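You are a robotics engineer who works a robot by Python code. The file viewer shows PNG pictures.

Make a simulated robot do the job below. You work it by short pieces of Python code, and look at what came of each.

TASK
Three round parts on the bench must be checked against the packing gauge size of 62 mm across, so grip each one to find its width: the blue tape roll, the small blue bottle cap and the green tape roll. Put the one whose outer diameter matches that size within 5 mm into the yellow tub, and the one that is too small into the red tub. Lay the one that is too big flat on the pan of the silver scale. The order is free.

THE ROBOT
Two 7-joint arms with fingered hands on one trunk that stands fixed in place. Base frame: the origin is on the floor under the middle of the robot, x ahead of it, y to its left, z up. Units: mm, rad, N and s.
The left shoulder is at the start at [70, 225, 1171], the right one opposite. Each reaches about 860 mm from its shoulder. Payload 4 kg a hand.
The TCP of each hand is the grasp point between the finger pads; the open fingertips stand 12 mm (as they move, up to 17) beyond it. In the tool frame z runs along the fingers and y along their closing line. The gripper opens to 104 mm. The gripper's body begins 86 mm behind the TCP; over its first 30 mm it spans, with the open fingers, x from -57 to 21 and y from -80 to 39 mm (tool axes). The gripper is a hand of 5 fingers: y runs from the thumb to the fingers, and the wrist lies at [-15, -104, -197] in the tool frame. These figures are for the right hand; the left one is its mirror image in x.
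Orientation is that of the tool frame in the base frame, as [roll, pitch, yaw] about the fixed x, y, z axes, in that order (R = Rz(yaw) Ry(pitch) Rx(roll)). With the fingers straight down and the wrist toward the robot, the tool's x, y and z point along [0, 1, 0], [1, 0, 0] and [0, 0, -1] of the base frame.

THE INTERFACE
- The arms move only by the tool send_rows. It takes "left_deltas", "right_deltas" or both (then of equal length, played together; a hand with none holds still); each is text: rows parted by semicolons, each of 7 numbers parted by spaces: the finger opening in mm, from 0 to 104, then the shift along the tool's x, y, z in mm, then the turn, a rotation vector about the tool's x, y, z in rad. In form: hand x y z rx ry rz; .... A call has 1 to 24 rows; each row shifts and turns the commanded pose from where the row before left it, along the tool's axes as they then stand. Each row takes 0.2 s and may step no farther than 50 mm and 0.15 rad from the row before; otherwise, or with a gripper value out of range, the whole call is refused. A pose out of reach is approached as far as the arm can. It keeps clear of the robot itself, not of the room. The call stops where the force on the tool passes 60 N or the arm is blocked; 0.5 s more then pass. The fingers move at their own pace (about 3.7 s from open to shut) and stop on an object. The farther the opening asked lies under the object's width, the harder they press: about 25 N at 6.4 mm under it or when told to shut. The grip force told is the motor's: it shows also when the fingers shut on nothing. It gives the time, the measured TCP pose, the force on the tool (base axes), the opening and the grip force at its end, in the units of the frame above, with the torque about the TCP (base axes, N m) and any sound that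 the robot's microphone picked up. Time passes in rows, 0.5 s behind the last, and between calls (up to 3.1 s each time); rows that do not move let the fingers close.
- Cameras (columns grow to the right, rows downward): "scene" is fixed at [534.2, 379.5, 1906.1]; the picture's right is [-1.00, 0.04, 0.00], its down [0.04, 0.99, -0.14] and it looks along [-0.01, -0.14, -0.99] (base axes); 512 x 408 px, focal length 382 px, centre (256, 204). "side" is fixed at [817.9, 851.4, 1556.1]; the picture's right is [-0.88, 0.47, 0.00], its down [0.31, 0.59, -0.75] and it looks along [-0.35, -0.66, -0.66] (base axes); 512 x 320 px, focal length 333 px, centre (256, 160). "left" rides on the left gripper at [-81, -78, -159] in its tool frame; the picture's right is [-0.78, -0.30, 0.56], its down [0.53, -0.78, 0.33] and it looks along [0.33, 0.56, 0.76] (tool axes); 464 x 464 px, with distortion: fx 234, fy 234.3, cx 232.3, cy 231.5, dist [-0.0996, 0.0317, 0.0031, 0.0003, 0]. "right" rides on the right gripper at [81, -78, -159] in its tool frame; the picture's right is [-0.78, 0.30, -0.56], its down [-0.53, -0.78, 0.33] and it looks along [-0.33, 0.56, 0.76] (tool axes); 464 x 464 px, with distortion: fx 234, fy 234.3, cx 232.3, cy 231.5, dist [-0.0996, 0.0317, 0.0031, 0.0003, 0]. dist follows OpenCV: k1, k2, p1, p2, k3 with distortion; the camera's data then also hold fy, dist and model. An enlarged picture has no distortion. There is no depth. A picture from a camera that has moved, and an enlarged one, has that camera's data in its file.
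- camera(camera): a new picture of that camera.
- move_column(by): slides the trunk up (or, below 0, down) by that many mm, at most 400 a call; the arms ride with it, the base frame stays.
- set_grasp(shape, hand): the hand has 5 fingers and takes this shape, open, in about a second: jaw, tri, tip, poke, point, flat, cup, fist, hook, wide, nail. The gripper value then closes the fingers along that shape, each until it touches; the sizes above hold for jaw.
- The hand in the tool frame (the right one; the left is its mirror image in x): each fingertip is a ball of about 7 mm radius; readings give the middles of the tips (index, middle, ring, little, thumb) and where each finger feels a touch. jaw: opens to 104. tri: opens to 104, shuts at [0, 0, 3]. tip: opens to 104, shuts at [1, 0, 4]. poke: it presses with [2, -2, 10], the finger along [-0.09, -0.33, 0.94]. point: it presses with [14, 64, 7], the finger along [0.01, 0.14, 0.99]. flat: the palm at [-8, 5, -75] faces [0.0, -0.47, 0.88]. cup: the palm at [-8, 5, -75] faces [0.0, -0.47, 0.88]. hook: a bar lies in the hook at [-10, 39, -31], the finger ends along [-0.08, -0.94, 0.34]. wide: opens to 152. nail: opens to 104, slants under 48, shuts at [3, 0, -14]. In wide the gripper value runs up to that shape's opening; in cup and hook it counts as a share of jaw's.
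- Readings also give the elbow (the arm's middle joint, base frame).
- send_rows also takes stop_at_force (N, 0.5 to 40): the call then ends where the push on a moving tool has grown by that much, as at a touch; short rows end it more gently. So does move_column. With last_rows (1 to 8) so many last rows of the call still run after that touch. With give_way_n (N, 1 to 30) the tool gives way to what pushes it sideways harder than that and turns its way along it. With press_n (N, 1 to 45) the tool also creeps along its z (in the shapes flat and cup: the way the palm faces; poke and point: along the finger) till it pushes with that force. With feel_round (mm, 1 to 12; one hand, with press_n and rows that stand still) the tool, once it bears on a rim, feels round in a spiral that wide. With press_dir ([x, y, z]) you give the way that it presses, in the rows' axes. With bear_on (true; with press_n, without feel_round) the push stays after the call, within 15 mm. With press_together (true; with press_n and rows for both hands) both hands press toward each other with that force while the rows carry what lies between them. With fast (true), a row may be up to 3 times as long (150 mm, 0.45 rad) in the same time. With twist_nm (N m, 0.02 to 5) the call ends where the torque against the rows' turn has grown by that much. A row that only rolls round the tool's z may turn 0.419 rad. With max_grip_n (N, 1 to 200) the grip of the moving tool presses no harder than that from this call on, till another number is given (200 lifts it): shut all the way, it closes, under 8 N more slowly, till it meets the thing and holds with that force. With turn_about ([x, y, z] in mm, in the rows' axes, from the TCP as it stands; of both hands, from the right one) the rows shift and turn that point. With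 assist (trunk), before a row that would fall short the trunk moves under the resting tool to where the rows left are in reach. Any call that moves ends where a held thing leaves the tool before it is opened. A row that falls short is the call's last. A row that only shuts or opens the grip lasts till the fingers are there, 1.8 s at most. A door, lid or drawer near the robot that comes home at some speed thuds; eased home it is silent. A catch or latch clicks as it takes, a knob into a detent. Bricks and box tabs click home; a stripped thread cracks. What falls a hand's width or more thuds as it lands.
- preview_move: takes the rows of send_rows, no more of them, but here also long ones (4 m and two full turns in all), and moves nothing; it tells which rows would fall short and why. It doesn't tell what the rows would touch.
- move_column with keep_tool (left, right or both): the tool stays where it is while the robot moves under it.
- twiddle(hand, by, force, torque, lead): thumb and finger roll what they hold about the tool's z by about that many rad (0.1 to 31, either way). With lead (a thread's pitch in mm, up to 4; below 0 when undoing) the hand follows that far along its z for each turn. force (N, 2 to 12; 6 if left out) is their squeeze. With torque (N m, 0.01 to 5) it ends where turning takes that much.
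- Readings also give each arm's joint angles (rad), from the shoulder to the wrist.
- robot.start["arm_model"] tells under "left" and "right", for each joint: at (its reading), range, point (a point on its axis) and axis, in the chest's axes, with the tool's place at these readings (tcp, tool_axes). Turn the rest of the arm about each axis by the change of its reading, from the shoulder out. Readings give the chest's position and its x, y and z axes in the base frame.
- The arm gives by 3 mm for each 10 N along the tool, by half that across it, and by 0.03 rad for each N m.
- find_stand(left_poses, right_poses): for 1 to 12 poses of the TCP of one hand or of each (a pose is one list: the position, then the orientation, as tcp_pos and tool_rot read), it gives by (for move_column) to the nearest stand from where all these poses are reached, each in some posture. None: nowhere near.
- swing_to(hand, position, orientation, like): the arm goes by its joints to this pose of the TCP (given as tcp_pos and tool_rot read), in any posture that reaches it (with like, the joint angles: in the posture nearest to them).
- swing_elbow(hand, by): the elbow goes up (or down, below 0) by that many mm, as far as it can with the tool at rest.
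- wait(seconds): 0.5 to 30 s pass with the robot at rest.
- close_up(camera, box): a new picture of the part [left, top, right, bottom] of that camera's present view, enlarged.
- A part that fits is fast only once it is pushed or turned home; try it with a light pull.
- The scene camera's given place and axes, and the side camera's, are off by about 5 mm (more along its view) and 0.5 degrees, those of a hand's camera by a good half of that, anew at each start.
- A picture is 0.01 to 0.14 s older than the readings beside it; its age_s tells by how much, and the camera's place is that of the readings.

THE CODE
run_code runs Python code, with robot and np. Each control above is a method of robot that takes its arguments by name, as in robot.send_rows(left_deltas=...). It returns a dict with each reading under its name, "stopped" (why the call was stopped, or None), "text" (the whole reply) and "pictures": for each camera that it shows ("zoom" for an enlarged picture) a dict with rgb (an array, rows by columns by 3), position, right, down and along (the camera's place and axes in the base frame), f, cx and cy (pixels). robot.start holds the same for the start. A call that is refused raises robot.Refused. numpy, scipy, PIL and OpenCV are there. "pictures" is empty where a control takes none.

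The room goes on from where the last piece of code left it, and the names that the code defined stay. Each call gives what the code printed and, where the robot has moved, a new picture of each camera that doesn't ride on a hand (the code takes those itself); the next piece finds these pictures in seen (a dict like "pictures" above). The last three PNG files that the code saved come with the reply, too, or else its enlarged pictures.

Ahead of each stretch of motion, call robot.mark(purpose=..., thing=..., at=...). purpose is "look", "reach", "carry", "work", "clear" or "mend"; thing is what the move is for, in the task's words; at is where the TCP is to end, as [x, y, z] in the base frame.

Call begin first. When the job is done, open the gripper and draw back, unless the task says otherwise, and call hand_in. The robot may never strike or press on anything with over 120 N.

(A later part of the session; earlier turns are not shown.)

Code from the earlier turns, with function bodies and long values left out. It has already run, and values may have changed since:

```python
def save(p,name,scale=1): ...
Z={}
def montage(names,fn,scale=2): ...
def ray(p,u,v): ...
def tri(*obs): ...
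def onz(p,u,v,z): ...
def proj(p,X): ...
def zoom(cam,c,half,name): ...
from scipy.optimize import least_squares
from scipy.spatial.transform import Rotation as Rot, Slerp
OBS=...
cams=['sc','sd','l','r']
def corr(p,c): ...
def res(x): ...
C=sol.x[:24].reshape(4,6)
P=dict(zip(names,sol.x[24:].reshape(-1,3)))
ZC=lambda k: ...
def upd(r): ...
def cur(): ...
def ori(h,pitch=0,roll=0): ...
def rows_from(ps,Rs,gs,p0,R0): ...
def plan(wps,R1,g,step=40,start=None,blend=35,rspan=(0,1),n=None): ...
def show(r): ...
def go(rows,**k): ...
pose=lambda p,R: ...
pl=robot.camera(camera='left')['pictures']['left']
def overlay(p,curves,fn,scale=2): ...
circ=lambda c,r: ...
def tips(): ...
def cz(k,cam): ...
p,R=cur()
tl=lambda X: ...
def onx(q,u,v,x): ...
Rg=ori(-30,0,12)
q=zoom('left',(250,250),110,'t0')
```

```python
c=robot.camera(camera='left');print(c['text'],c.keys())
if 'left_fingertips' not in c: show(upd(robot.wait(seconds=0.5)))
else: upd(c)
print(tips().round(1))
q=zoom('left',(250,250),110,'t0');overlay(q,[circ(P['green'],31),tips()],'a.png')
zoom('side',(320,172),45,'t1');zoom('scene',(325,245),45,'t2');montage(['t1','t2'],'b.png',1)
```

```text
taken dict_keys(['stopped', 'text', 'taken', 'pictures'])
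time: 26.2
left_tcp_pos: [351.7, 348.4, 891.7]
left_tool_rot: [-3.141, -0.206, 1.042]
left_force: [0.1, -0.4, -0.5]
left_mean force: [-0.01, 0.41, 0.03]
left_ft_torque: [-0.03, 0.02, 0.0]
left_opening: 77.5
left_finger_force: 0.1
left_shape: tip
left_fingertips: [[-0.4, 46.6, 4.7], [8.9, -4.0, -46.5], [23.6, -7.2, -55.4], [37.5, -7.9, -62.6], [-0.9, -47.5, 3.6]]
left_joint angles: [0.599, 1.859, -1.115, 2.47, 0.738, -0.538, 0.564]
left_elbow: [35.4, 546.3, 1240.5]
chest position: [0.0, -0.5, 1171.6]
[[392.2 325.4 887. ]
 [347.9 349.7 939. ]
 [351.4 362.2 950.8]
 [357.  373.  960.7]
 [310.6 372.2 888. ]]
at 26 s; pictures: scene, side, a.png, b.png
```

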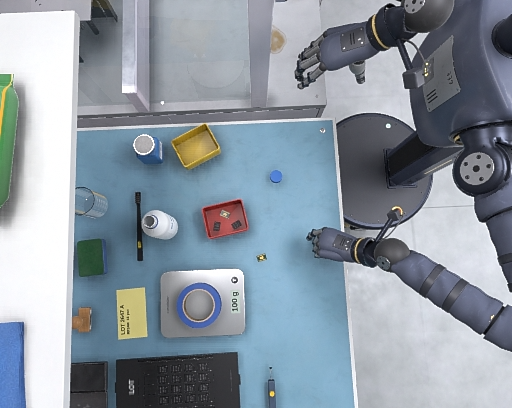

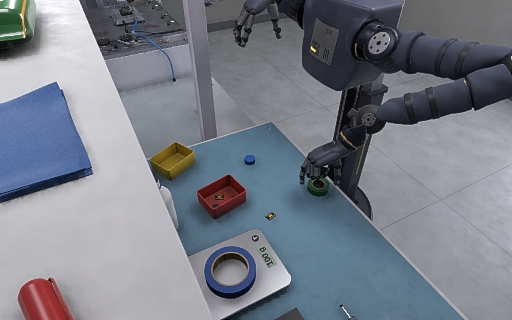

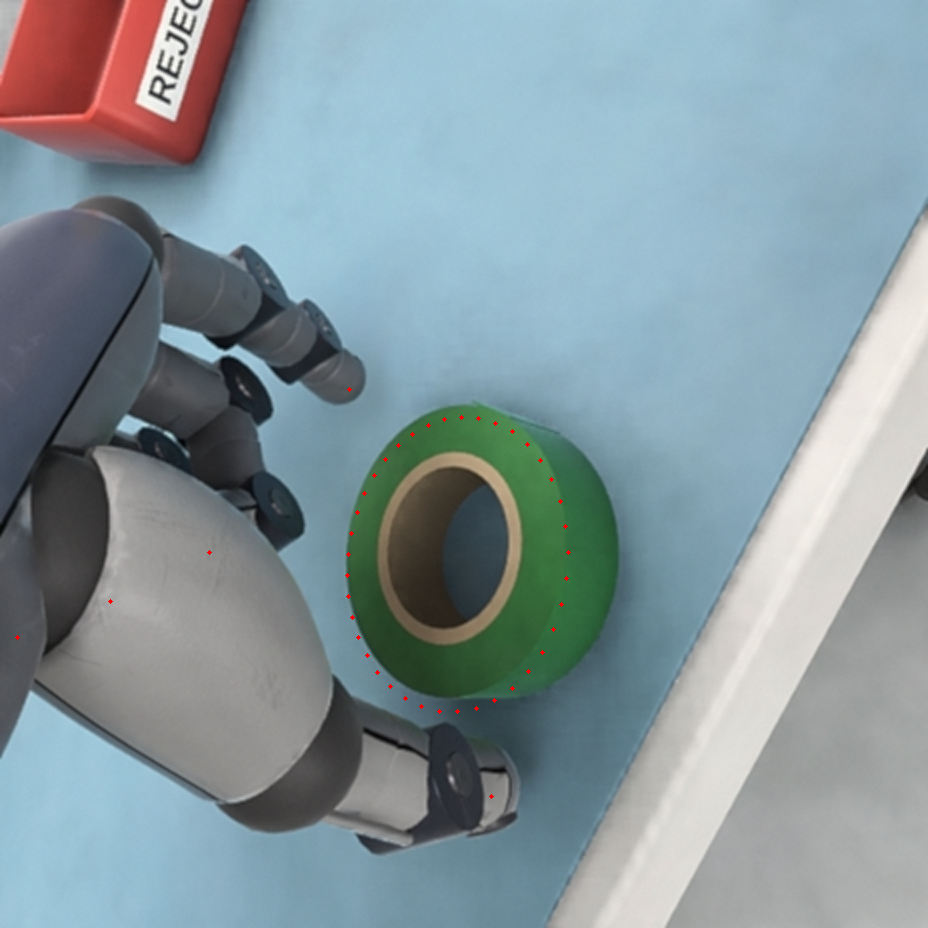

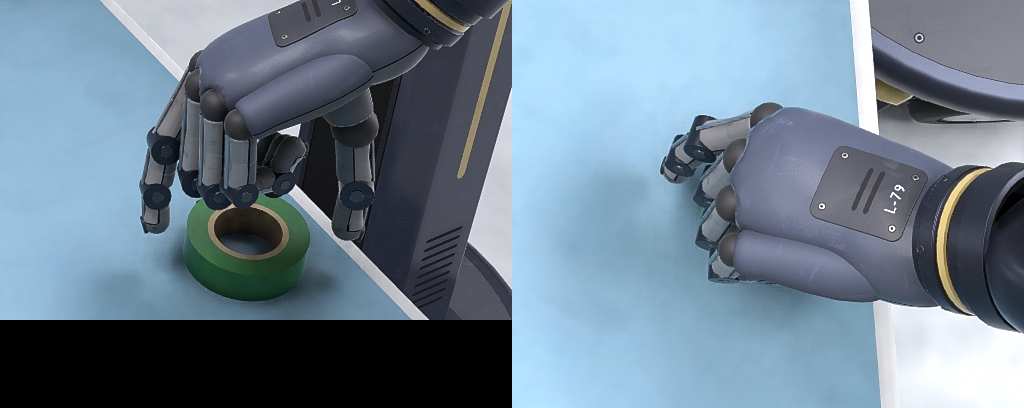

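```python
p,R=cur()
r=go(plan([p+[1,-2,-16.5]],R,84,step=10))
print(tips().round(1))
if not r['stopped'] and np.linalg.norm(r['left_force'])<3:
    r=go('50 0 0 0 0 0 0; 50 0 0 0 0 0 0; 50 0 0 0 0 0 0',max_grip_n=9)
print(tips().round(1))
q=zoom('left',(250,250),110,'t0');overlay(q,[circ(P['green'],31),tips()],'a.png')
zoom('side',(320,176),45,'t1');zoom('scene',(325,245),45,'t2');montage(['t1','t2'],'b.png',1)
```

```text
time: 27.4
left_tcp_pos: [351.0, 346.8, 877.4]
left_tool_rot: [3.14, -0.206, 1.042]
left_force: [-0.2, -1.1, 0.4]
left_ft_torque: [-0.01, -0.01, 0.02]
left_opening: 84.3
left_finger_force: 0.1
left_shape: tip
left_fingertips: [[0.3, 48.9, 4.1], [8.9, -4.0, -46.5], [23.6, -7.2, -55.4], [35.6, -8.6, -61.5], [-0.1, -49.6, 2.6]]
left_joint angles: [0.6, 1.822, -1.162, 2.456, 0.651, -0.541, 0.613]
left_elbow: [40.8, 549.2, 1228.4]
left joints allow a turn about the tool's z of: [0.175, -0.175]
chest position: [0.1, -0.5, 1171.7]
[[393.8 323.1 873.5]
 [347.1 348.2 924.7]
 [350.6 360.6 936.4]
 [354.7 370.4 944.9]
 [308.4 372.2 874.8]]
time: 29.0
left_tcp_pos: [350.9, 346.9, 877.4]
left_tool_rot: [3.14, -0.206, 1.042]
left_force: [0.0, 0.1, 0.1]
left_mean force: [-0.11, 0.2, 0.1]
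left_ft_torque: [-0.02, 0.0, -0.04]
left_opening: 54.9
left_finger_force: 8.6
left_shape: tip
left_fingertips: [[0.5, 32.7, 5.1], [9.3, -3.3, -56.2], [24.5, -5.5, -63.7], [36.1, -7.0, -68.4], [-0.6, -35.9, 3.6]]
left_touch: [[-0.9, 29.0, 4.2], -, -, -, [-0.4, -31.0, 3.0]]
left_joint angles: [0.6, 1.822, -1.162, 2.456, 0.651, -0.541, 0.613]
left_elbow: [40.8, 549.2, 1228.4]
left joints allow a turn about the tool's z of: [0.175, -0.175]
chest position: [0.0, -0.5, 1171.6]
[[379.9 331.7 872.6]
 [346.8 346.5 934.3]
 [351.6 359.2 944.8]
 [355.5 368.9 951.7]
 [320.  365.1 873.7]]
at 29 s; pictures: scene, side, a.png, b.png
```

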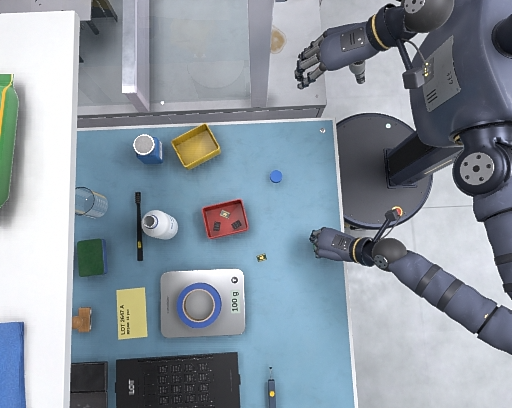

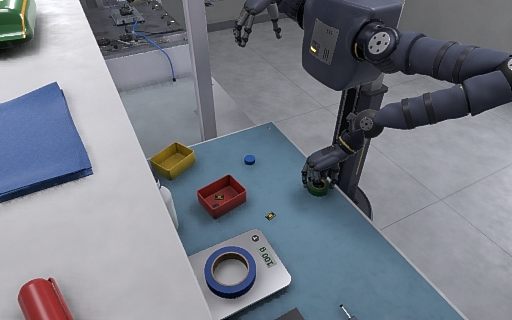

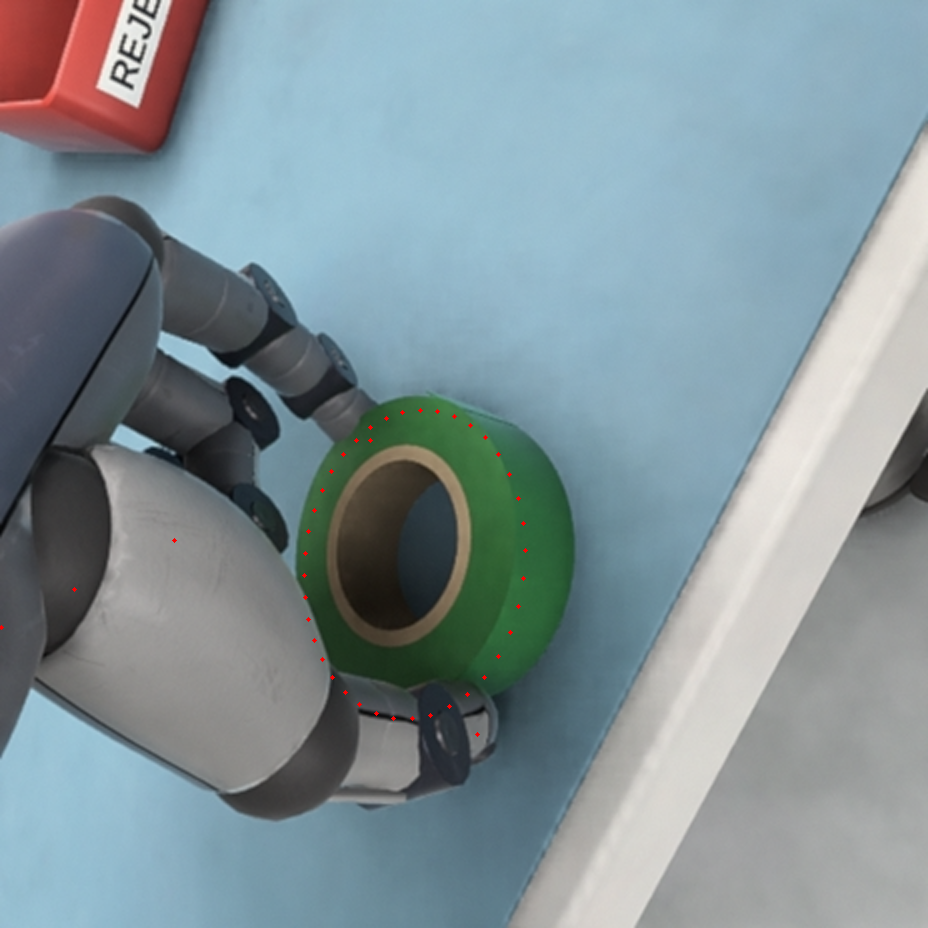

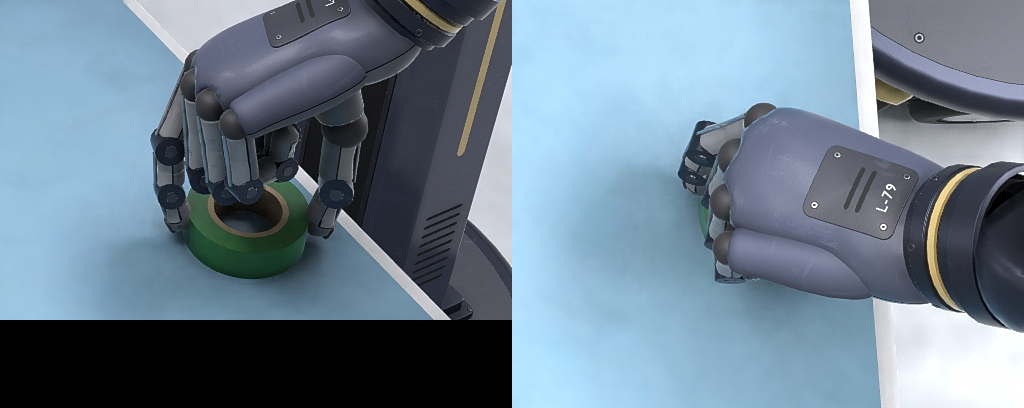

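```python
p,R=cur()
for n,uv,x in [('iPIP',(272,288),-14),('iDIP',(338,358),-10),('tIP',(447,733),-10),('mPIP',(253,410),3),('mDIP',(262,517),3)]:
    print(n,onx(Z['t0'],uv[0]/2,uv[1]/2,x))
for n,uv,x in [('iPIP',(170,151),3),('iDIP',(172,196),5),('itip',(177,226),0),('tIP',(337,194),10),('ttip',(320,226),0),('lPIP',(247,192),54),('rPIP',(218,190),32),('mPIP',(198,182),11)]:
    print('side',n,onx(cz('t1','sd'),*uv,x))
X,e=tri((Z['t0'],399/2,543/2),(cz('t1','sd'),248,209));print('roll top centre',X,e,tl(X), onz(cz('t1','sd'),248,209,877),onz(Z['t0'],399/2,543/2,877))
roll_t=tl([350.5,348,859])
sph=[([0,35,5],7.5),([-3,42,-15],10),([-6,47,-37],11),([0,-38,3.6],8.5),([0,-43,-22],12),([0,-43,-52],13),([11,35,-30],11),([11,8,-27],10),([32,28,-32],11),([48,19,-41],10)]
Yc=np.mean([P['y%d'%i] for i in (1,2,3,4)],0);ya=np.radians(26.6);U=np.array([np.cos(ya),np.sin(ya),0]);V=np.array([-U[1],U[0],0])
def clear(h,du,dv,zf=862.5):
    Rr=ori(h,0,12);tcp=np.r_[(Yc+du*U+dv*V)[:2],zf]-Rr.apply(roll_t)
    out=[min(49.5-abs(du),39-abs(dv))-31]
    for c,r_ in sph:
        d=tcp+Rr.apply(c)-Yc;s=min(49.5-abs(d@U),39-abs(d@V))
        out.append((s if d[2]<=0 else np.hypot(max(s,0) if s>-3 else s+3,d[2]))-r_)
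    return np.array(out),tcp
for h in (26,15,5,-5,-10,-15):
    b=max(((clear(h,a,b)[0].min(),a,b) for a in np.arange(-10,10,.5) for b in np.arange(-6,6,.5)));print(h,np.round(b,1),*[x.round(1) for x in clear(h,b[1],b[2])])
```

```text
iPIP [-14.   42.  -42.5]
iDIP [-10.   39.  -17.8]
tIP [-10.  -41.1 -25.5]
mPIP [  3.   27.5 -34. ]
mDIP [  3.    1.7 -40.1]
side iPIP [  3.   43.7 -33.7]
side iDIP [ 5.  40.8 -8.4]
side itip [ 0.  36.1 13. ]
side tIP [ 10.  -39.9 -16. ]
side ttip [  0.  -36.2  10.2]
side lPIP [ 54.   12.6 -44. ]
side rPIP [ 32.   22.6 -30.4]
side mPIP [ 11.   29.4 -21.1]
roll top centre [353.4 345.8 877.1] [1.6, 1.6] [0.2 2.7 0.4] [352.6 347.2 877. ] [354.7 344.7 877. ]
26 [-4.2  0.5  0.5] [ 7.5  5.6 -3.8  1.   4.4 -4.2 15.9  4.6 24.8 10.2 17.1] [690.3  62.  880.9]
15 [-3.1  2.   5.5] [ 2.5  4.8 -3.1  1.4  6.6 -2.8 15.9  3.4 21.6  9.7 17.1] [689.3  66.9 880.9]
5 [-0.8  3.   5.5] [ 2.5  5.6 -0.8  3.   9.5 -0.6 16.3  3.6 23.3  7.5 17.7] [690.1  67.2 880.9]
-5 [2.6 4.  5. ] [ 3.   7.3  2.6  2.6  6.1  2.8 17.1  4.6 25.5  6.1 18.5] [691.   67.  880.9]
-10 [1.4 5.  4.5] [ 3.5  8.1  2.4  1.4  4.   1.8 18.1  5.  25.3  5.5 17.7] [692.1  67.  880.9]
-15 [-0.9 -1.   4. ] [ 4.  11.8 -0.6  0.9  1.9 -0.9 16.3 11.9 28.1  8.9 19.1] [686.8  63.8 880.9]
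at 29 s; pictures: none, as the robot has not moved
```

```python
Ry_=ori(-5,0,12)
rows=plan([p+[8,-5,32],[450,265,945],[689,67,950],[689,67,930]],Ry_,50,step=30,blend=25,rspan=(.25,.9))
pv=robot.preview_move(left_deltas=rows)['text'];print(pv)
if pv.startswith('every row'):
    robot.mark(purpose='carry',thing='green tape roll',at=[689,67,881])
    r=go(rows)
    print(tips().round(1))
    q=zoom('left',(250,250),110,'t0');overlay(q,[[P['y%d'%i] for i in (1,2,3,4)],tips()],'a.png')
    zoom('side',(172,152),43,'t1');zoom('scene',(196,143),43,'t2');zoom('right',(198,178),42,'t3');montage(['t1','t2','t3'],'b.png',1)
```

```text
every row is in reach
left fingertips at the last pose, as now bent (base frame): [[724.0, 65.0, 926.0], [687.0, 64.0, 986.0], [686.0, 78.0, 997.0], [686.0, 88.0, 1005.0], [655.0, 70.0, 927.0]]
time: 30.4
left_tcp_pos: [422.6, 290.1, 932.3]
left_tool_rot: [-3.139, -0.206, 1.042]
left_force: [-0.5, -0.5, -0.2]
left_ft_torque: [0.03, 0.01, -0.01]
left_opening: 48.7
left_finger_force: 0.1
left_shape: tip
left_fingertips: [[-1.0, 32.1, 3.9], [8.8, -3.9, -47.0], [24.9, -7.3, -56.3], [36.5, -8.6, -61.7], [-0.3, -31.7, 2.8]]
left_joint angles: [0.679, 1.468, -0.817, 2.4, 0.967, -1.018, 0.442]
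left_elbow: [109.1, 552.1, 1142.0]
left joints allow a turn about the tool's z of: [3.84, -0.524]
chest position: [0.8, -0.7, 1171.7]
stopped in row 5 (left hand): the held thing left the tool; the commanded pose is now the measured one
[[ 450.2  273.8  928.2]
 [ 418.8  291.1  980.1]
 [ 422.9  304.8  992.5]
 [ 427.   314.3 1000.2]
 [ 395.4  306.3  929.6]]
at 30 s; pictures: scene, side, a.png, b.png
```

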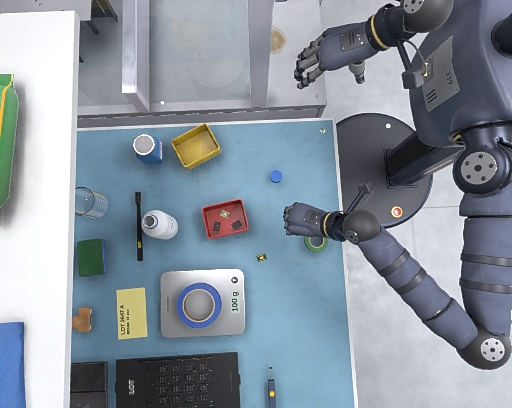

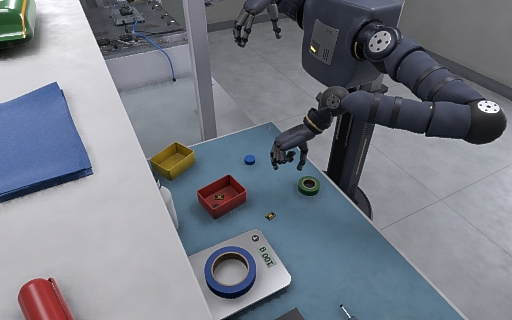

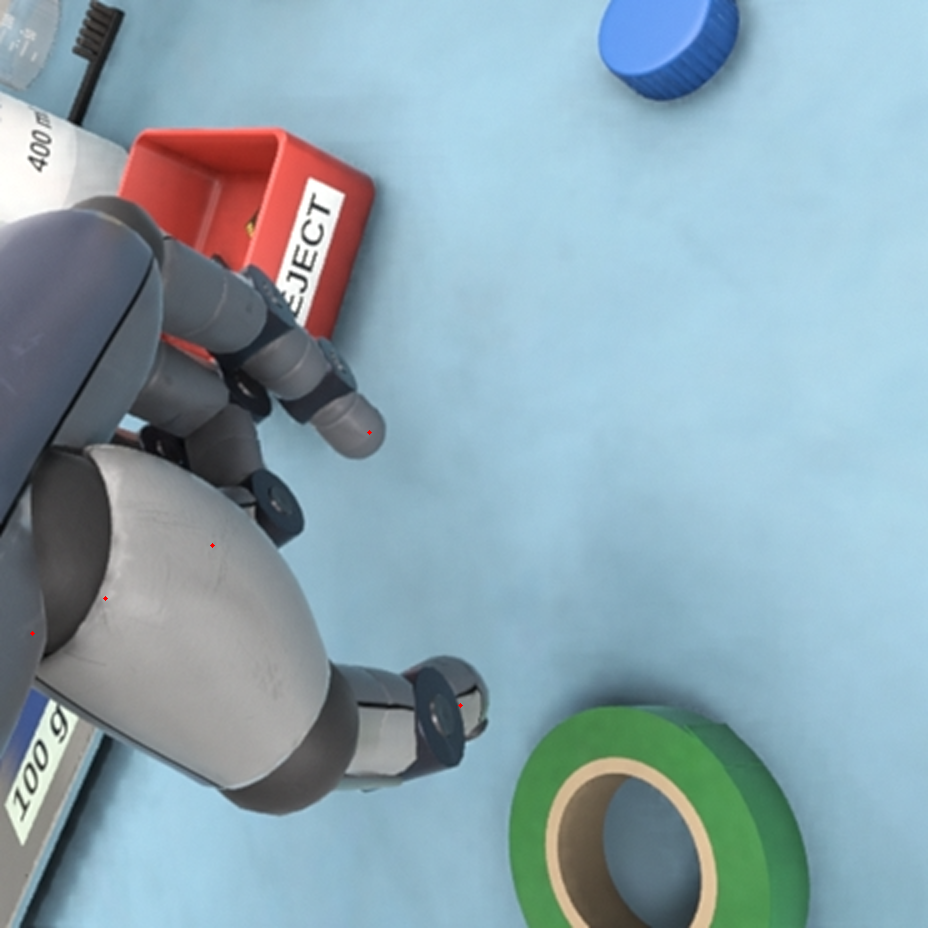

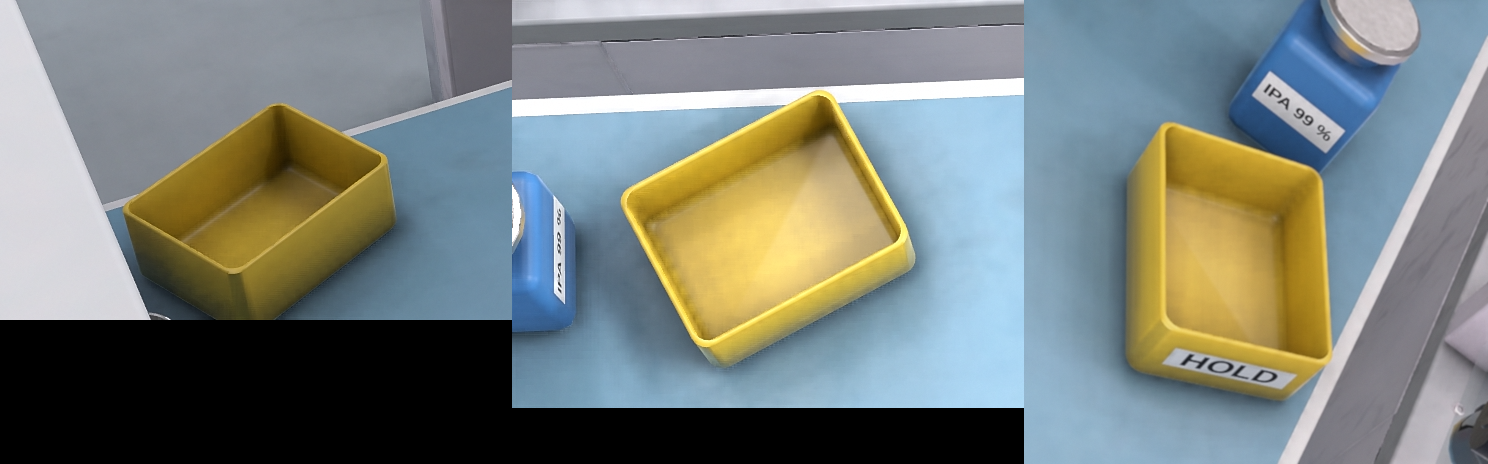

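```python
p,R=cur()
zoom('scene',(310,232),43,'sc_g2');zoom('side',(298,172),43,'sd_g2');zoom('left',(296,338),45,'l_g2');zoom('left',(238,275),50,'l_f2');zoom('left',(298,146),40,'l_c2');zoom('left',(198,195),40,'l_r2')
tp=tips()
for k,cam in (('sc_g2','sc'),('sd_g2','sd')):
    print(k,[proj(cz(k,cam),t).round(1) for t in tp[[0,4]]])
print([proj(Z['l_f2'],t).round(1) for t in tp[[0,4]]])
montage(['sc_g2','sd_g2'],'a.png',2);montage(['l_g2','l_f2'],'b.png',1);montage(['l_c2','l_r2'],'c.png',1)
```

```text
sc_g2 [array([130.2, 123.1]), array([261.9, 192.3])]
sd_g2 [array([128.6, 129.6]), array([265.6, 131.9])]
[array([185.5,  81.4]), array([288.3, 390.8])]
at 30 s; pictures: b.png, c.png
```

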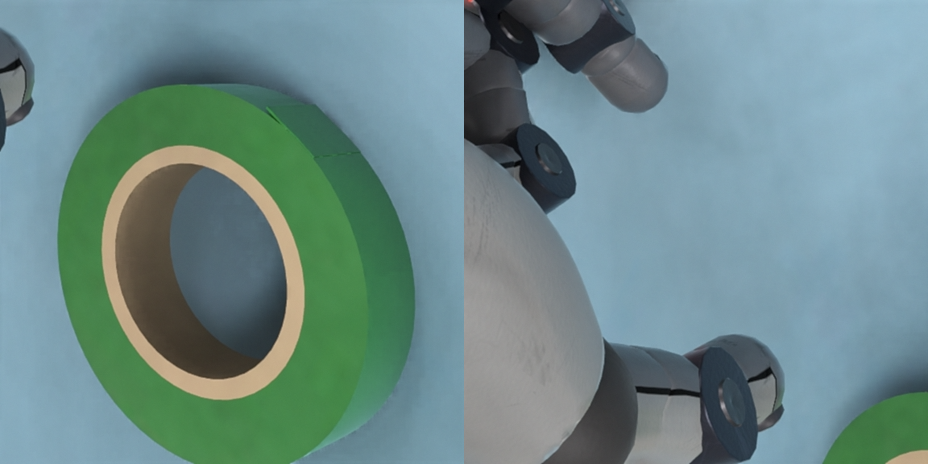

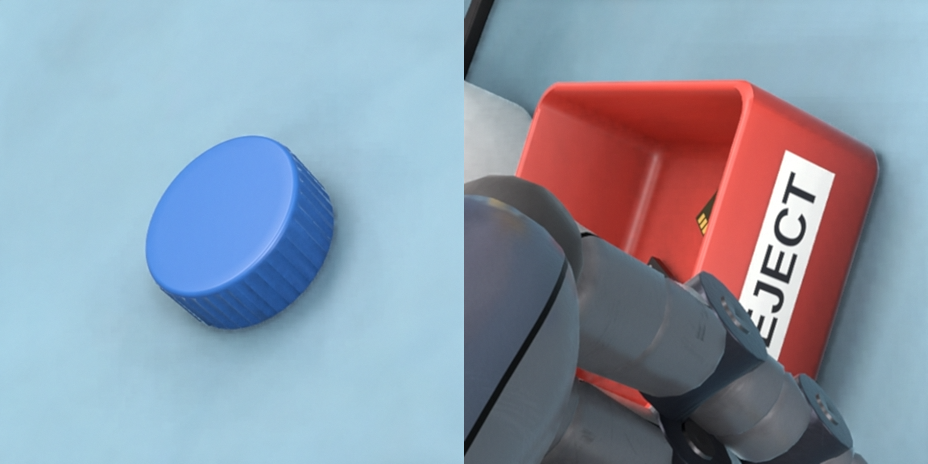

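View /workdir/runs/start0/a.png

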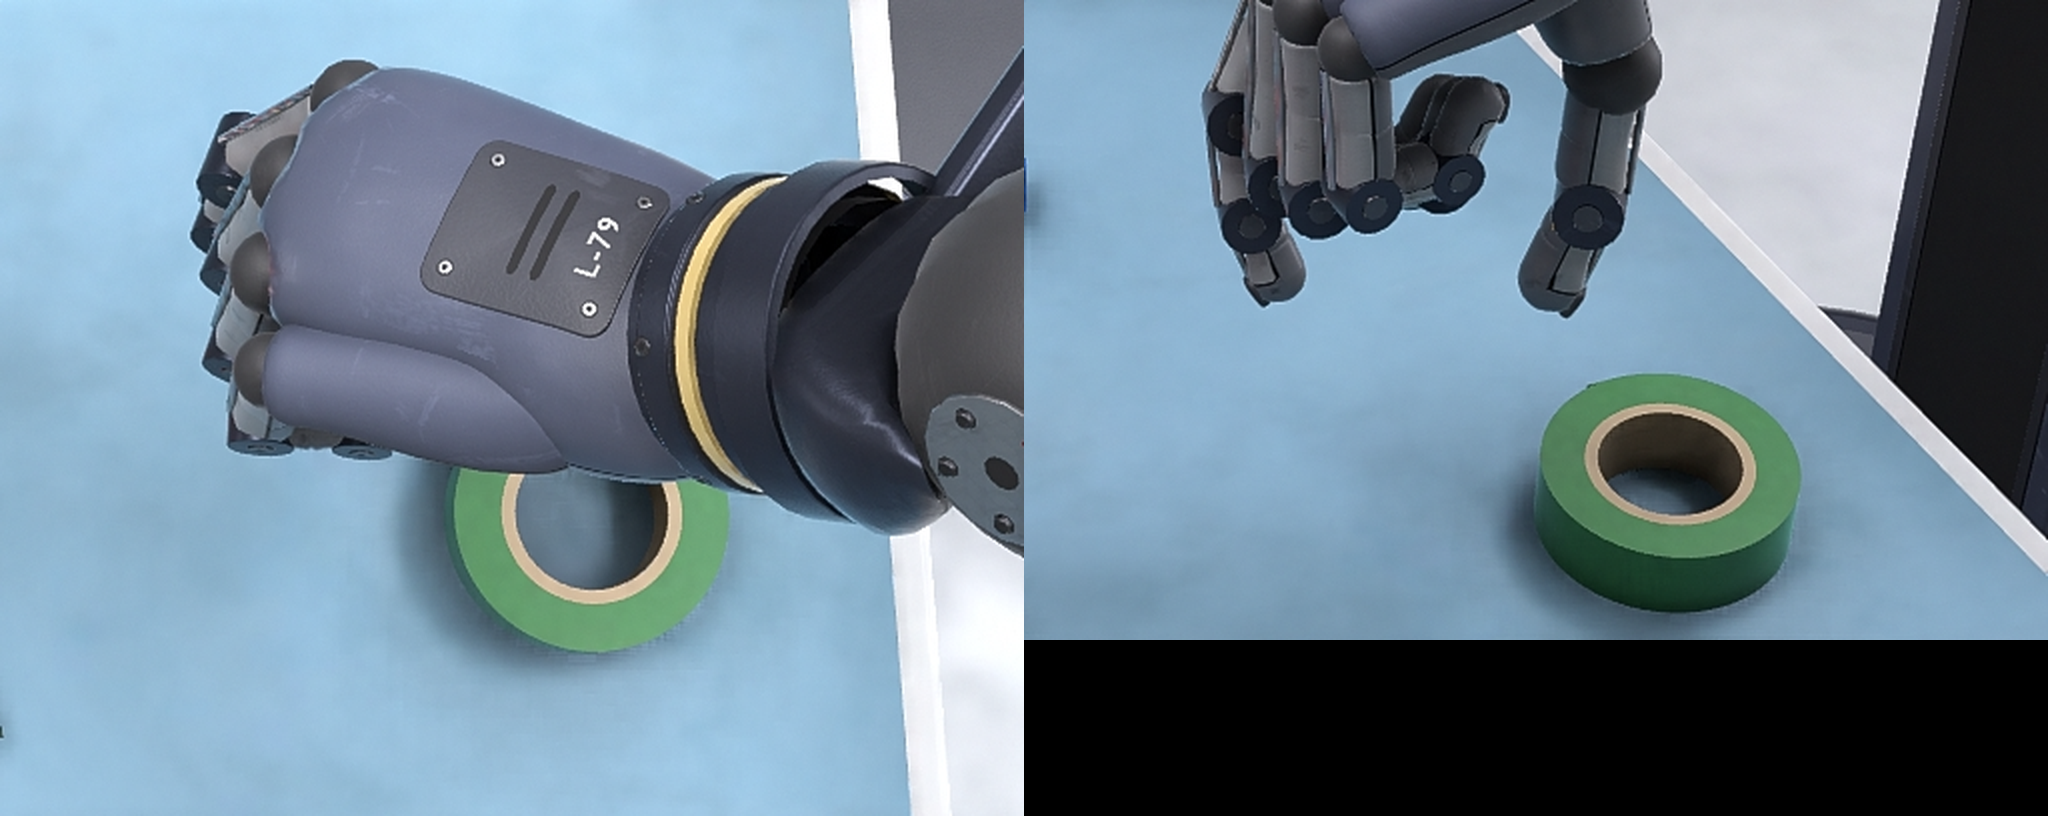

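```python
p,R=cur()
Z['l_1']=pl
R_start=Rot.from_euler('xyz',robot.start['left_tool_rot'])
TOOL={k:R_start for k in ('l_0','l_blue','l_green','l_s','l_r')}
TOOL['l_1']=Rot.from_euler('xyz',[3.139,-0.002,1.92])
for k in ('l_g2','l_f2','l_c2','l_r2'): TOOL[k]=R
OBS['T'].append(('l_1',298.6,163));OBS['chip'].append(('l_1',381.5,222.3))
OBS['cap'].append(('l_c2',221.5,213));OBS['r1'].append(('l_r2',285,85));OBS['r4'].append(('l_r2',88,85))
OBS['green2']=[('sc_g2',295.7,256.5),('sd_g2',323,231.5),('l_g2',201,266)]
OBS['it']=[('sd_g2',128,137.5),('l_f2',172,80)];OBS['tt']=[('sd_g2',262.5,140.5),('l_f2',273,382)]
ANC={'it':p+R.apply([-.3,32,4.5]),'tt':p+R.apply([-.3,-32,3])}
names=list(OBS)
def corrk(k,C,pic=None,Rt=None):
    c=C[cams.index(k.split('_')[0])]
    if k.startswith('l_'):
        Rt=Rt if Rt is not None else TOOL[k];c=np.r_[Rt.apply(c[:3]),Rt.apply(c[3:])]
    return corr(pic or Z[k],c)
def res(x):
    C=x[:24].reshape(4,6);P=x[24:].reshape(-1,3);r=[]
    for i in range(4):
        s=1 if i<2 else .55
        r+=list(C[i,:3]/(4*s))+list(C[i,3:]/(0.007*s))
    for n,X in zip(names,P):
        if n in ANC: r+=list((X-ANC[n])/0.7)
        for k,u,v in OBS[n]:
            r+=list((proj(corrk(k,C),X)-[u,v])/(0.7 if k[-2:] in('_0','_1') else 3 if k[0]=='l' else 2))
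    return np.array(r)
x0=np.r_[np.zeros(24),np.concatenate([tri(*[(Z[k],u,v) for k,u,v in OBS[n]])[0] for n in names])]
sol=least_squares(res,x0,x_scale=np.r_[np.tile([1,1,1,.001,.001,.001],4),np.ones(len(x0)-24)])
C=sol.x[:24].reshape(4,6);P=dict(zip(names,sol.x[24:].reshape(-1,3)))
np.set_printoptions(suppress=True)
print(C.round(4),sol.cost)
for n in names: print(n,P[n].round(1))
ZC=lambda k:corrk(k,C)
lc=lambda q:corrk('l_',C,q,cur()[1])
g2=P['green2']
overlay(ZC('l_g2'),[circ(g2,31),circ(g2,17),circ(g2-[0,0,19],31),circ(g2-[0,0,19],17)],'g1.png')
overlay(ZC('l_c2'),[circ(P['cap'],16.5),circ(P['cap']-[0,0,15],16.5)],'g2.png')
```

```text
[[ 1.2045 -3.565  -2.4031 -0.0021 -0.0009 -0.0039]
 [ 0.706   1.6064  0.9443 -0.0014  0.0013  0.0009]
 [-1.4887 -2.9141 -0.8876  0.0005 -0.0043 -0.0001]
 [-0.8261 -0.9797 -0.0649 -0.0013  0.0025 -0.0022]] 19.867104088991642
blue [482.6 486.7 883.5]
green [349.6 344.7 878.3]
cap [470.2 149.3 874.2]
T [595.  424.7 878.9]
chipr [615.4 247.6 865.8]
chip [520.8 370.1 862.1]
r1 [569.9 214.  903.3]
r2 [554.4 293.9 905.2]
r3 [655.5 312.8 902.9]
r4 [671.3 233.3 902.2]
y1 [658.    1.4 903.6]
y2 [622.2  70.9 904.4]
y3 [715.1 117.6 903.5]
y4 [750.6  47.3 904.5]
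screw [330.4  19.6 859.8]
d1 [606.1 449.3 876.9]
d2 [583.  510.  877.1]
green2 [371.6 330.3 877.9]
it [450.5 274.8 927.9]
tt [395.4 306.8 929.2]
at 30 s; pictures: g1.png, g2.png
```

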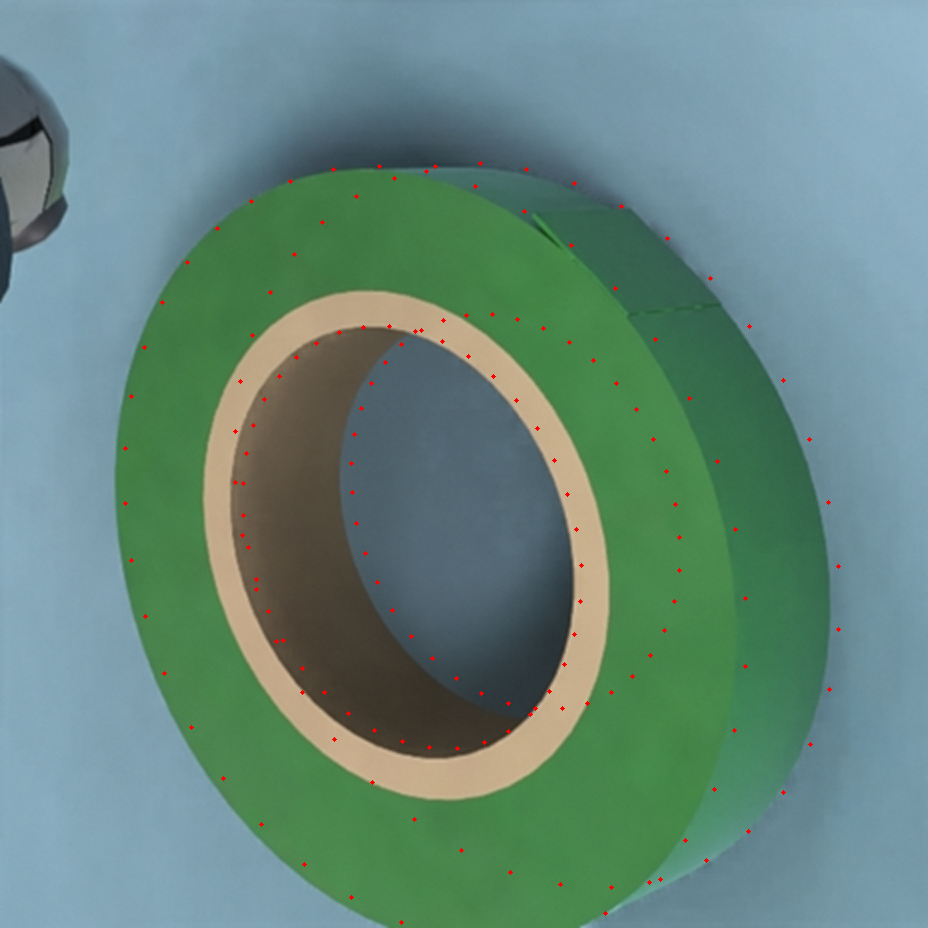

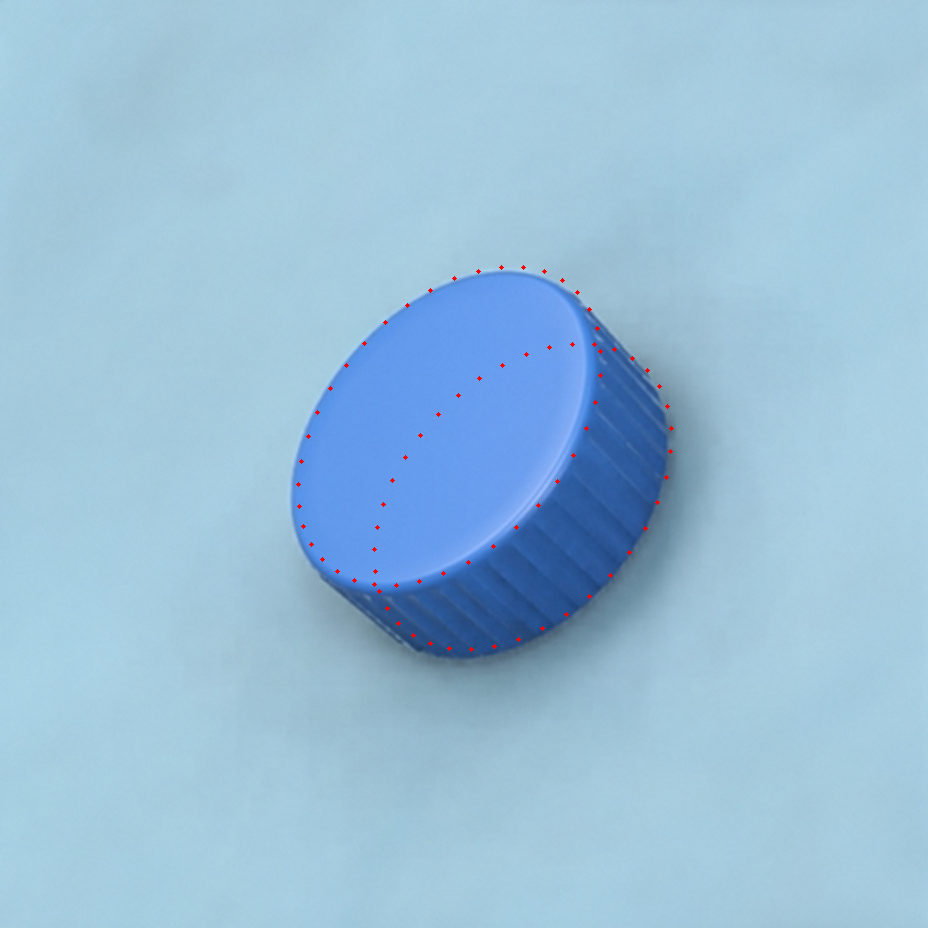

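```python
Rg=ori(-33,0,12)
gw=g2-24.2*Rg.apply([0,1,0])-Rg.apply([0,0,4])*[1,1,0]
rows=plan([[gw[0],gw[1],915],[gw[0],gw[1],895]],Rg,30,step=22,blend=20)
pv=robot.preview_move(left_deltas=rows)['text'];print(pv)
if pv.startswith('every row'):
    robot.mark(purpose='mend',thing='green tape roll',at=[float(gw[0]),float(gw[1]),873.5])
    r=go(rows);CMD=(np.array([gw[0],gw[1],895]),Rg)
    print(gw,tips().round(1))
    q=zoom('left',(250,250),100,'t0');overlay(lc(q),[circ(g2,31),circ(g2,17),tips()],'a.png')
    zoom('side',(312,176),43,'t1');save(Z['t1'],'b.png',2)
```

```text
every row is in reach
left fingertips at the last pose, as now bent (base frame): [[377.0, 326.0, 892.0], [346.0, 344.0, 943.0], [351.0, 357.0, 955.0], [354.0, 366.0, 964.0], [323.0, 361.0, 892.0]]
time: 32.3
left_tcp_pos: [348.8, 344.1, 893.5]
left_tool_rot: [3.141, -0.212, 0.998]
left_force: [0.3, 0.3, 0.0]
left_ft_torque: [0.01, 0.03, -0.02]
left_opening: 30.9
left_finger_force: 0.0
left_shape: tip
left_fingertips: [[-0.2, 21.6, 3.6], [8.8, -3.9, -47.0], [25.8, -6.3, -55.4], [36.5, -8.2, -61.6], [-0.8, -24.8, 2.8]]
left_joint angles: [0.578, 1.868, -1.098, 2.48, 0.752, -0.515, 0.52]
left_elbow: [33.7, 545.1, 1241.6]
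left joints allow a turn about the tool's z of: [0.175, 0.0]
chest position: [-0.1, -0.6, 1171.7]
[350.85410815 342.81974177 877.92745351] [[367.3 332.9 890. ]
 [344.8 345.1 941.3]
 [350.8 358.9 953.1]
 [354.2 367.7 961.4]
 [327.9 357.4 890.6]]
at 32 s; pictures: scene, side, a.png, b.png
```

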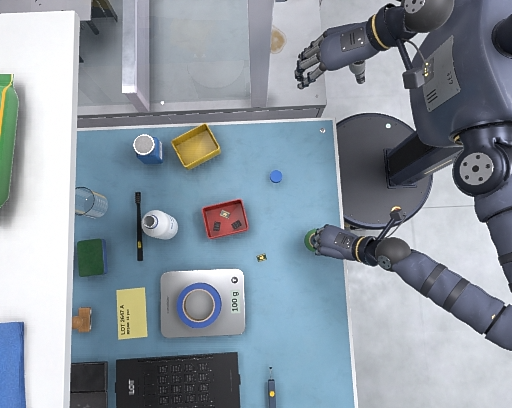

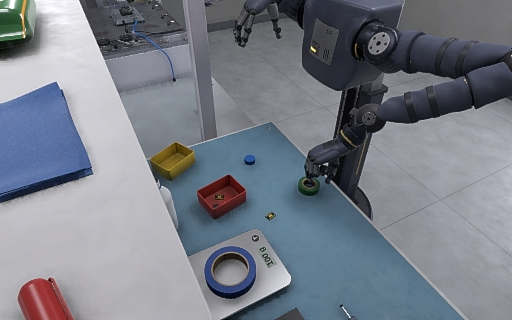

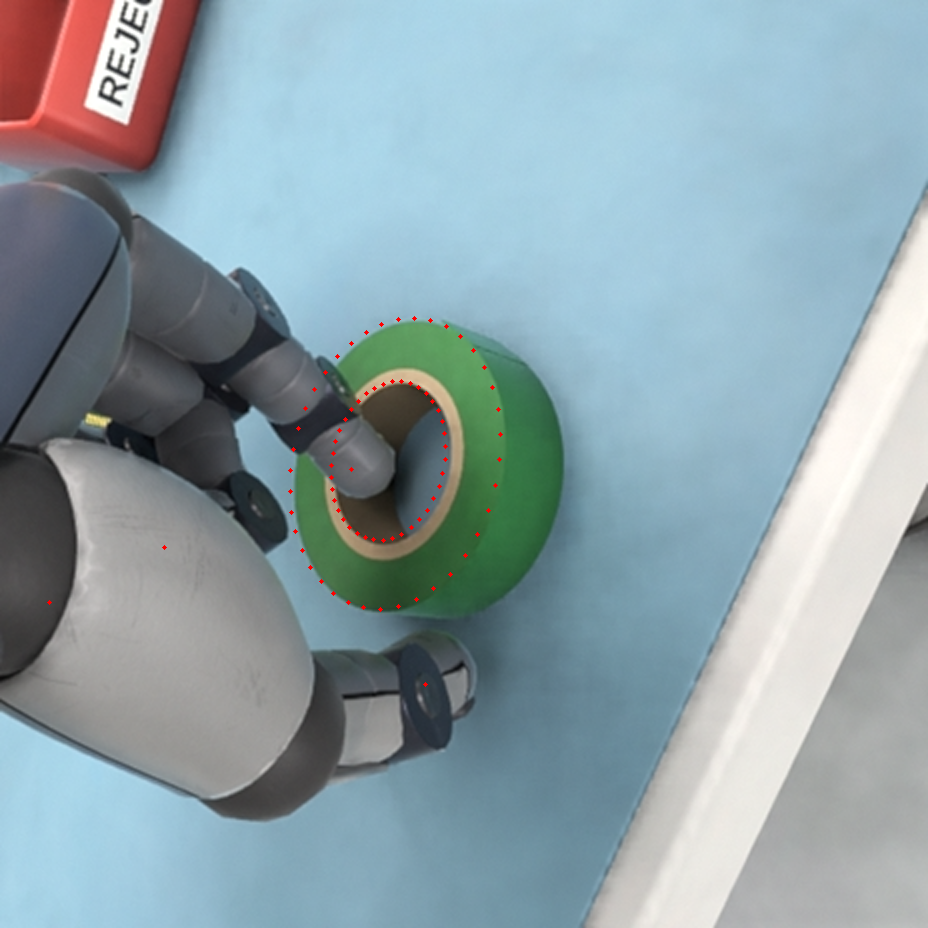

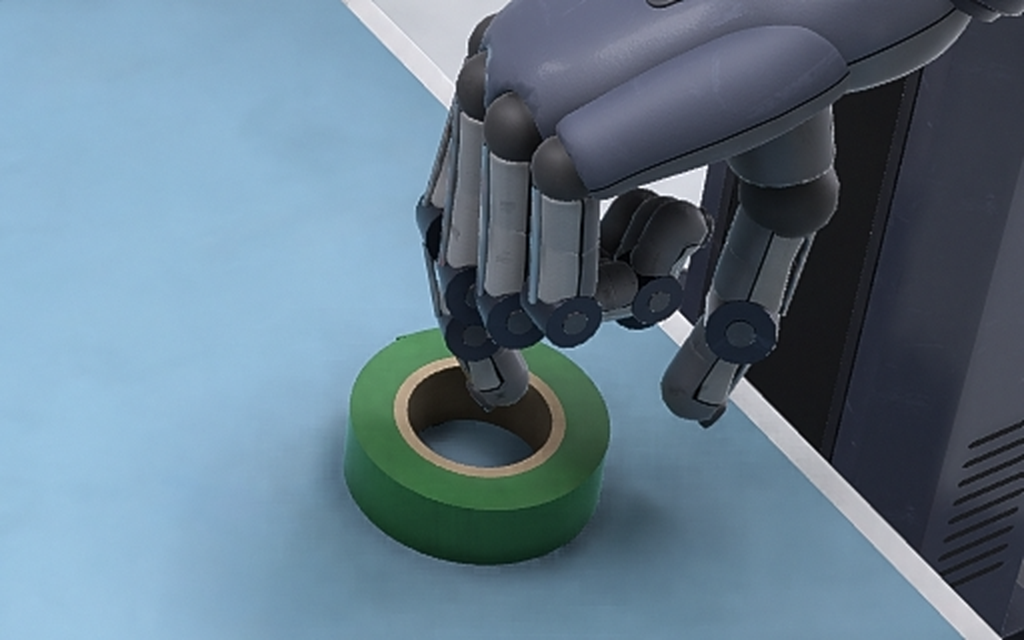

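```python
def mv(wps,R1,g,step=30,blend=25,rspan=(0,1),n=None,**k):
    global CMD
    rows=plan(wps,R1,g,step=step,start=CMD,blend=blend,rspan=rspan,n=n)
    pv=robot.preview_move(left_deltas=rows)['text']
    assert pv.startswith('every row'),pv
    r=go(rows,**k)
    CMD=cur() if r['stopped'] else (np.array(wps[-1],float),R1)
    return r
r=mv([CMD[0]+[1.5,-0.8,-22]],Rg,30,step=10)
print(tips().round(1))
assert not r['stopped'] and np.linalg.norm(r['left_force'])<4
r=go('0 0 0 0 0 0 0; 0 0 0 0 0 0 0',max_grip_n=10)
assert r['left_opening']>5
r=mv([CMD[0]+[2,-1,16]],Rg,0,step=8)
q=zoom('left',(250,250),100,'t0');overlay(lc(q),[tips()],'a.png')
zoom('side',(312,176),43,'t1');save(Z['t1'],'b.png',2)
```

```text
time: 33.5
left_tcp_pos: [351.9, 342.5, 872.5]
left_tool_rot: [3.141, -0.21, 0.998]
left_force: [-0.7, 0.1, 0.4]
left_ft_torque: [-0.01, -0.01, 0.01]
left_opening: 30.9
left_finger_force: 0.1
left_shape: tip
left_fingertips: [[-0.2, 21.6, 3.6], [8.8, -3.9, -47.0], [25.8, -6.3, -55.4], [36.5, -8.2, -61.6], [-0.6, -23.4, 3.0]]
left_joint angles: [0.578, 1.81, -1.159, 2.447, 0.641, -0.517, 0.578]
left_elbow: [45.3, 549.7, 1226.1]
left joints allow a turn about the tool's z of: [0.175, -0.175]
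chest position: [0.1, -0.5, 1171.7]
[[370.4 331.3 868.9]
 [348.  343.6 920.3]
 [354.  357.4 932.1]
 [357.4 366.2 940.4]
 [332.3 355.2 869.4]]
time: 35.6
left_tcp_pos: [352.0, 343.0, 872.8]
left_tool_rot: [3.14, -0.211, 0.998]
left_force: [0.7, 0.8, 0.9]
left_mean force: [-0.38, 0.22, 0.69]
left_ft_torque: [-0.01, -0.04, 0.02]
left_opening: 7.3
left_finger_force: 10.4
left_shape: tip
left_fingertips: [[-2.5, 12.8, 4.0], [9.2, -2.8, -55.0], [25.1, -5.7, -63.0], [35.8, -8.6, -68.2], [-1.8, -11.2, 2.9]]
left_touch: [[-1.1, 7.8, 4.3], -, -, -, [-0.8, -5.1, 2.4]]
left_joint angles: [0.578, 1.812, -1.159, 2.447, 0.639, -0.517, 0.578]
left_elbow: [40.8, 552.2, 1225.7]
left joints allow a turn about the tool's z of: [0.175, -0.175]
chest position: [0.0, -0.4, 1171.7]
time: 37.1
left_tcp_pos: [353.2, 340.1, 888.7]
left_tool_rot: [3.138, -0.21, 0.998]
left_force: [-0.5, -0.2, -0.3]
left_ft_torque: [0.0, 0.03, -0.01]
left_opening: 6.9
left_finger_force: 9.7
left_shape: tip
left_fingertips: [[-0.3, 11.9, 3.8], [8.3, -1.8, -57.9], [25.3, -5.0, -65.1], [37.2, -6.3, -70.3], [0.5, -10.7, 2.7]]
left_touch: [[-1.1, 7.2, 4.1], -, -, -, [-1.3, -5.6, 3.1]]
left_joint angles: [0.576, 1.834, -1.098, 2.468, 0.735, -0.536, 0.529]
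left_elbow: [41.0, 548.1, 1233.9]
left joints allow a turn about the tool's z of: [0.175, -0.175]
chest position: [0.1, -0.5, 1171.6]
at 37 s; pictures: scene, side, a.png, b.png
```

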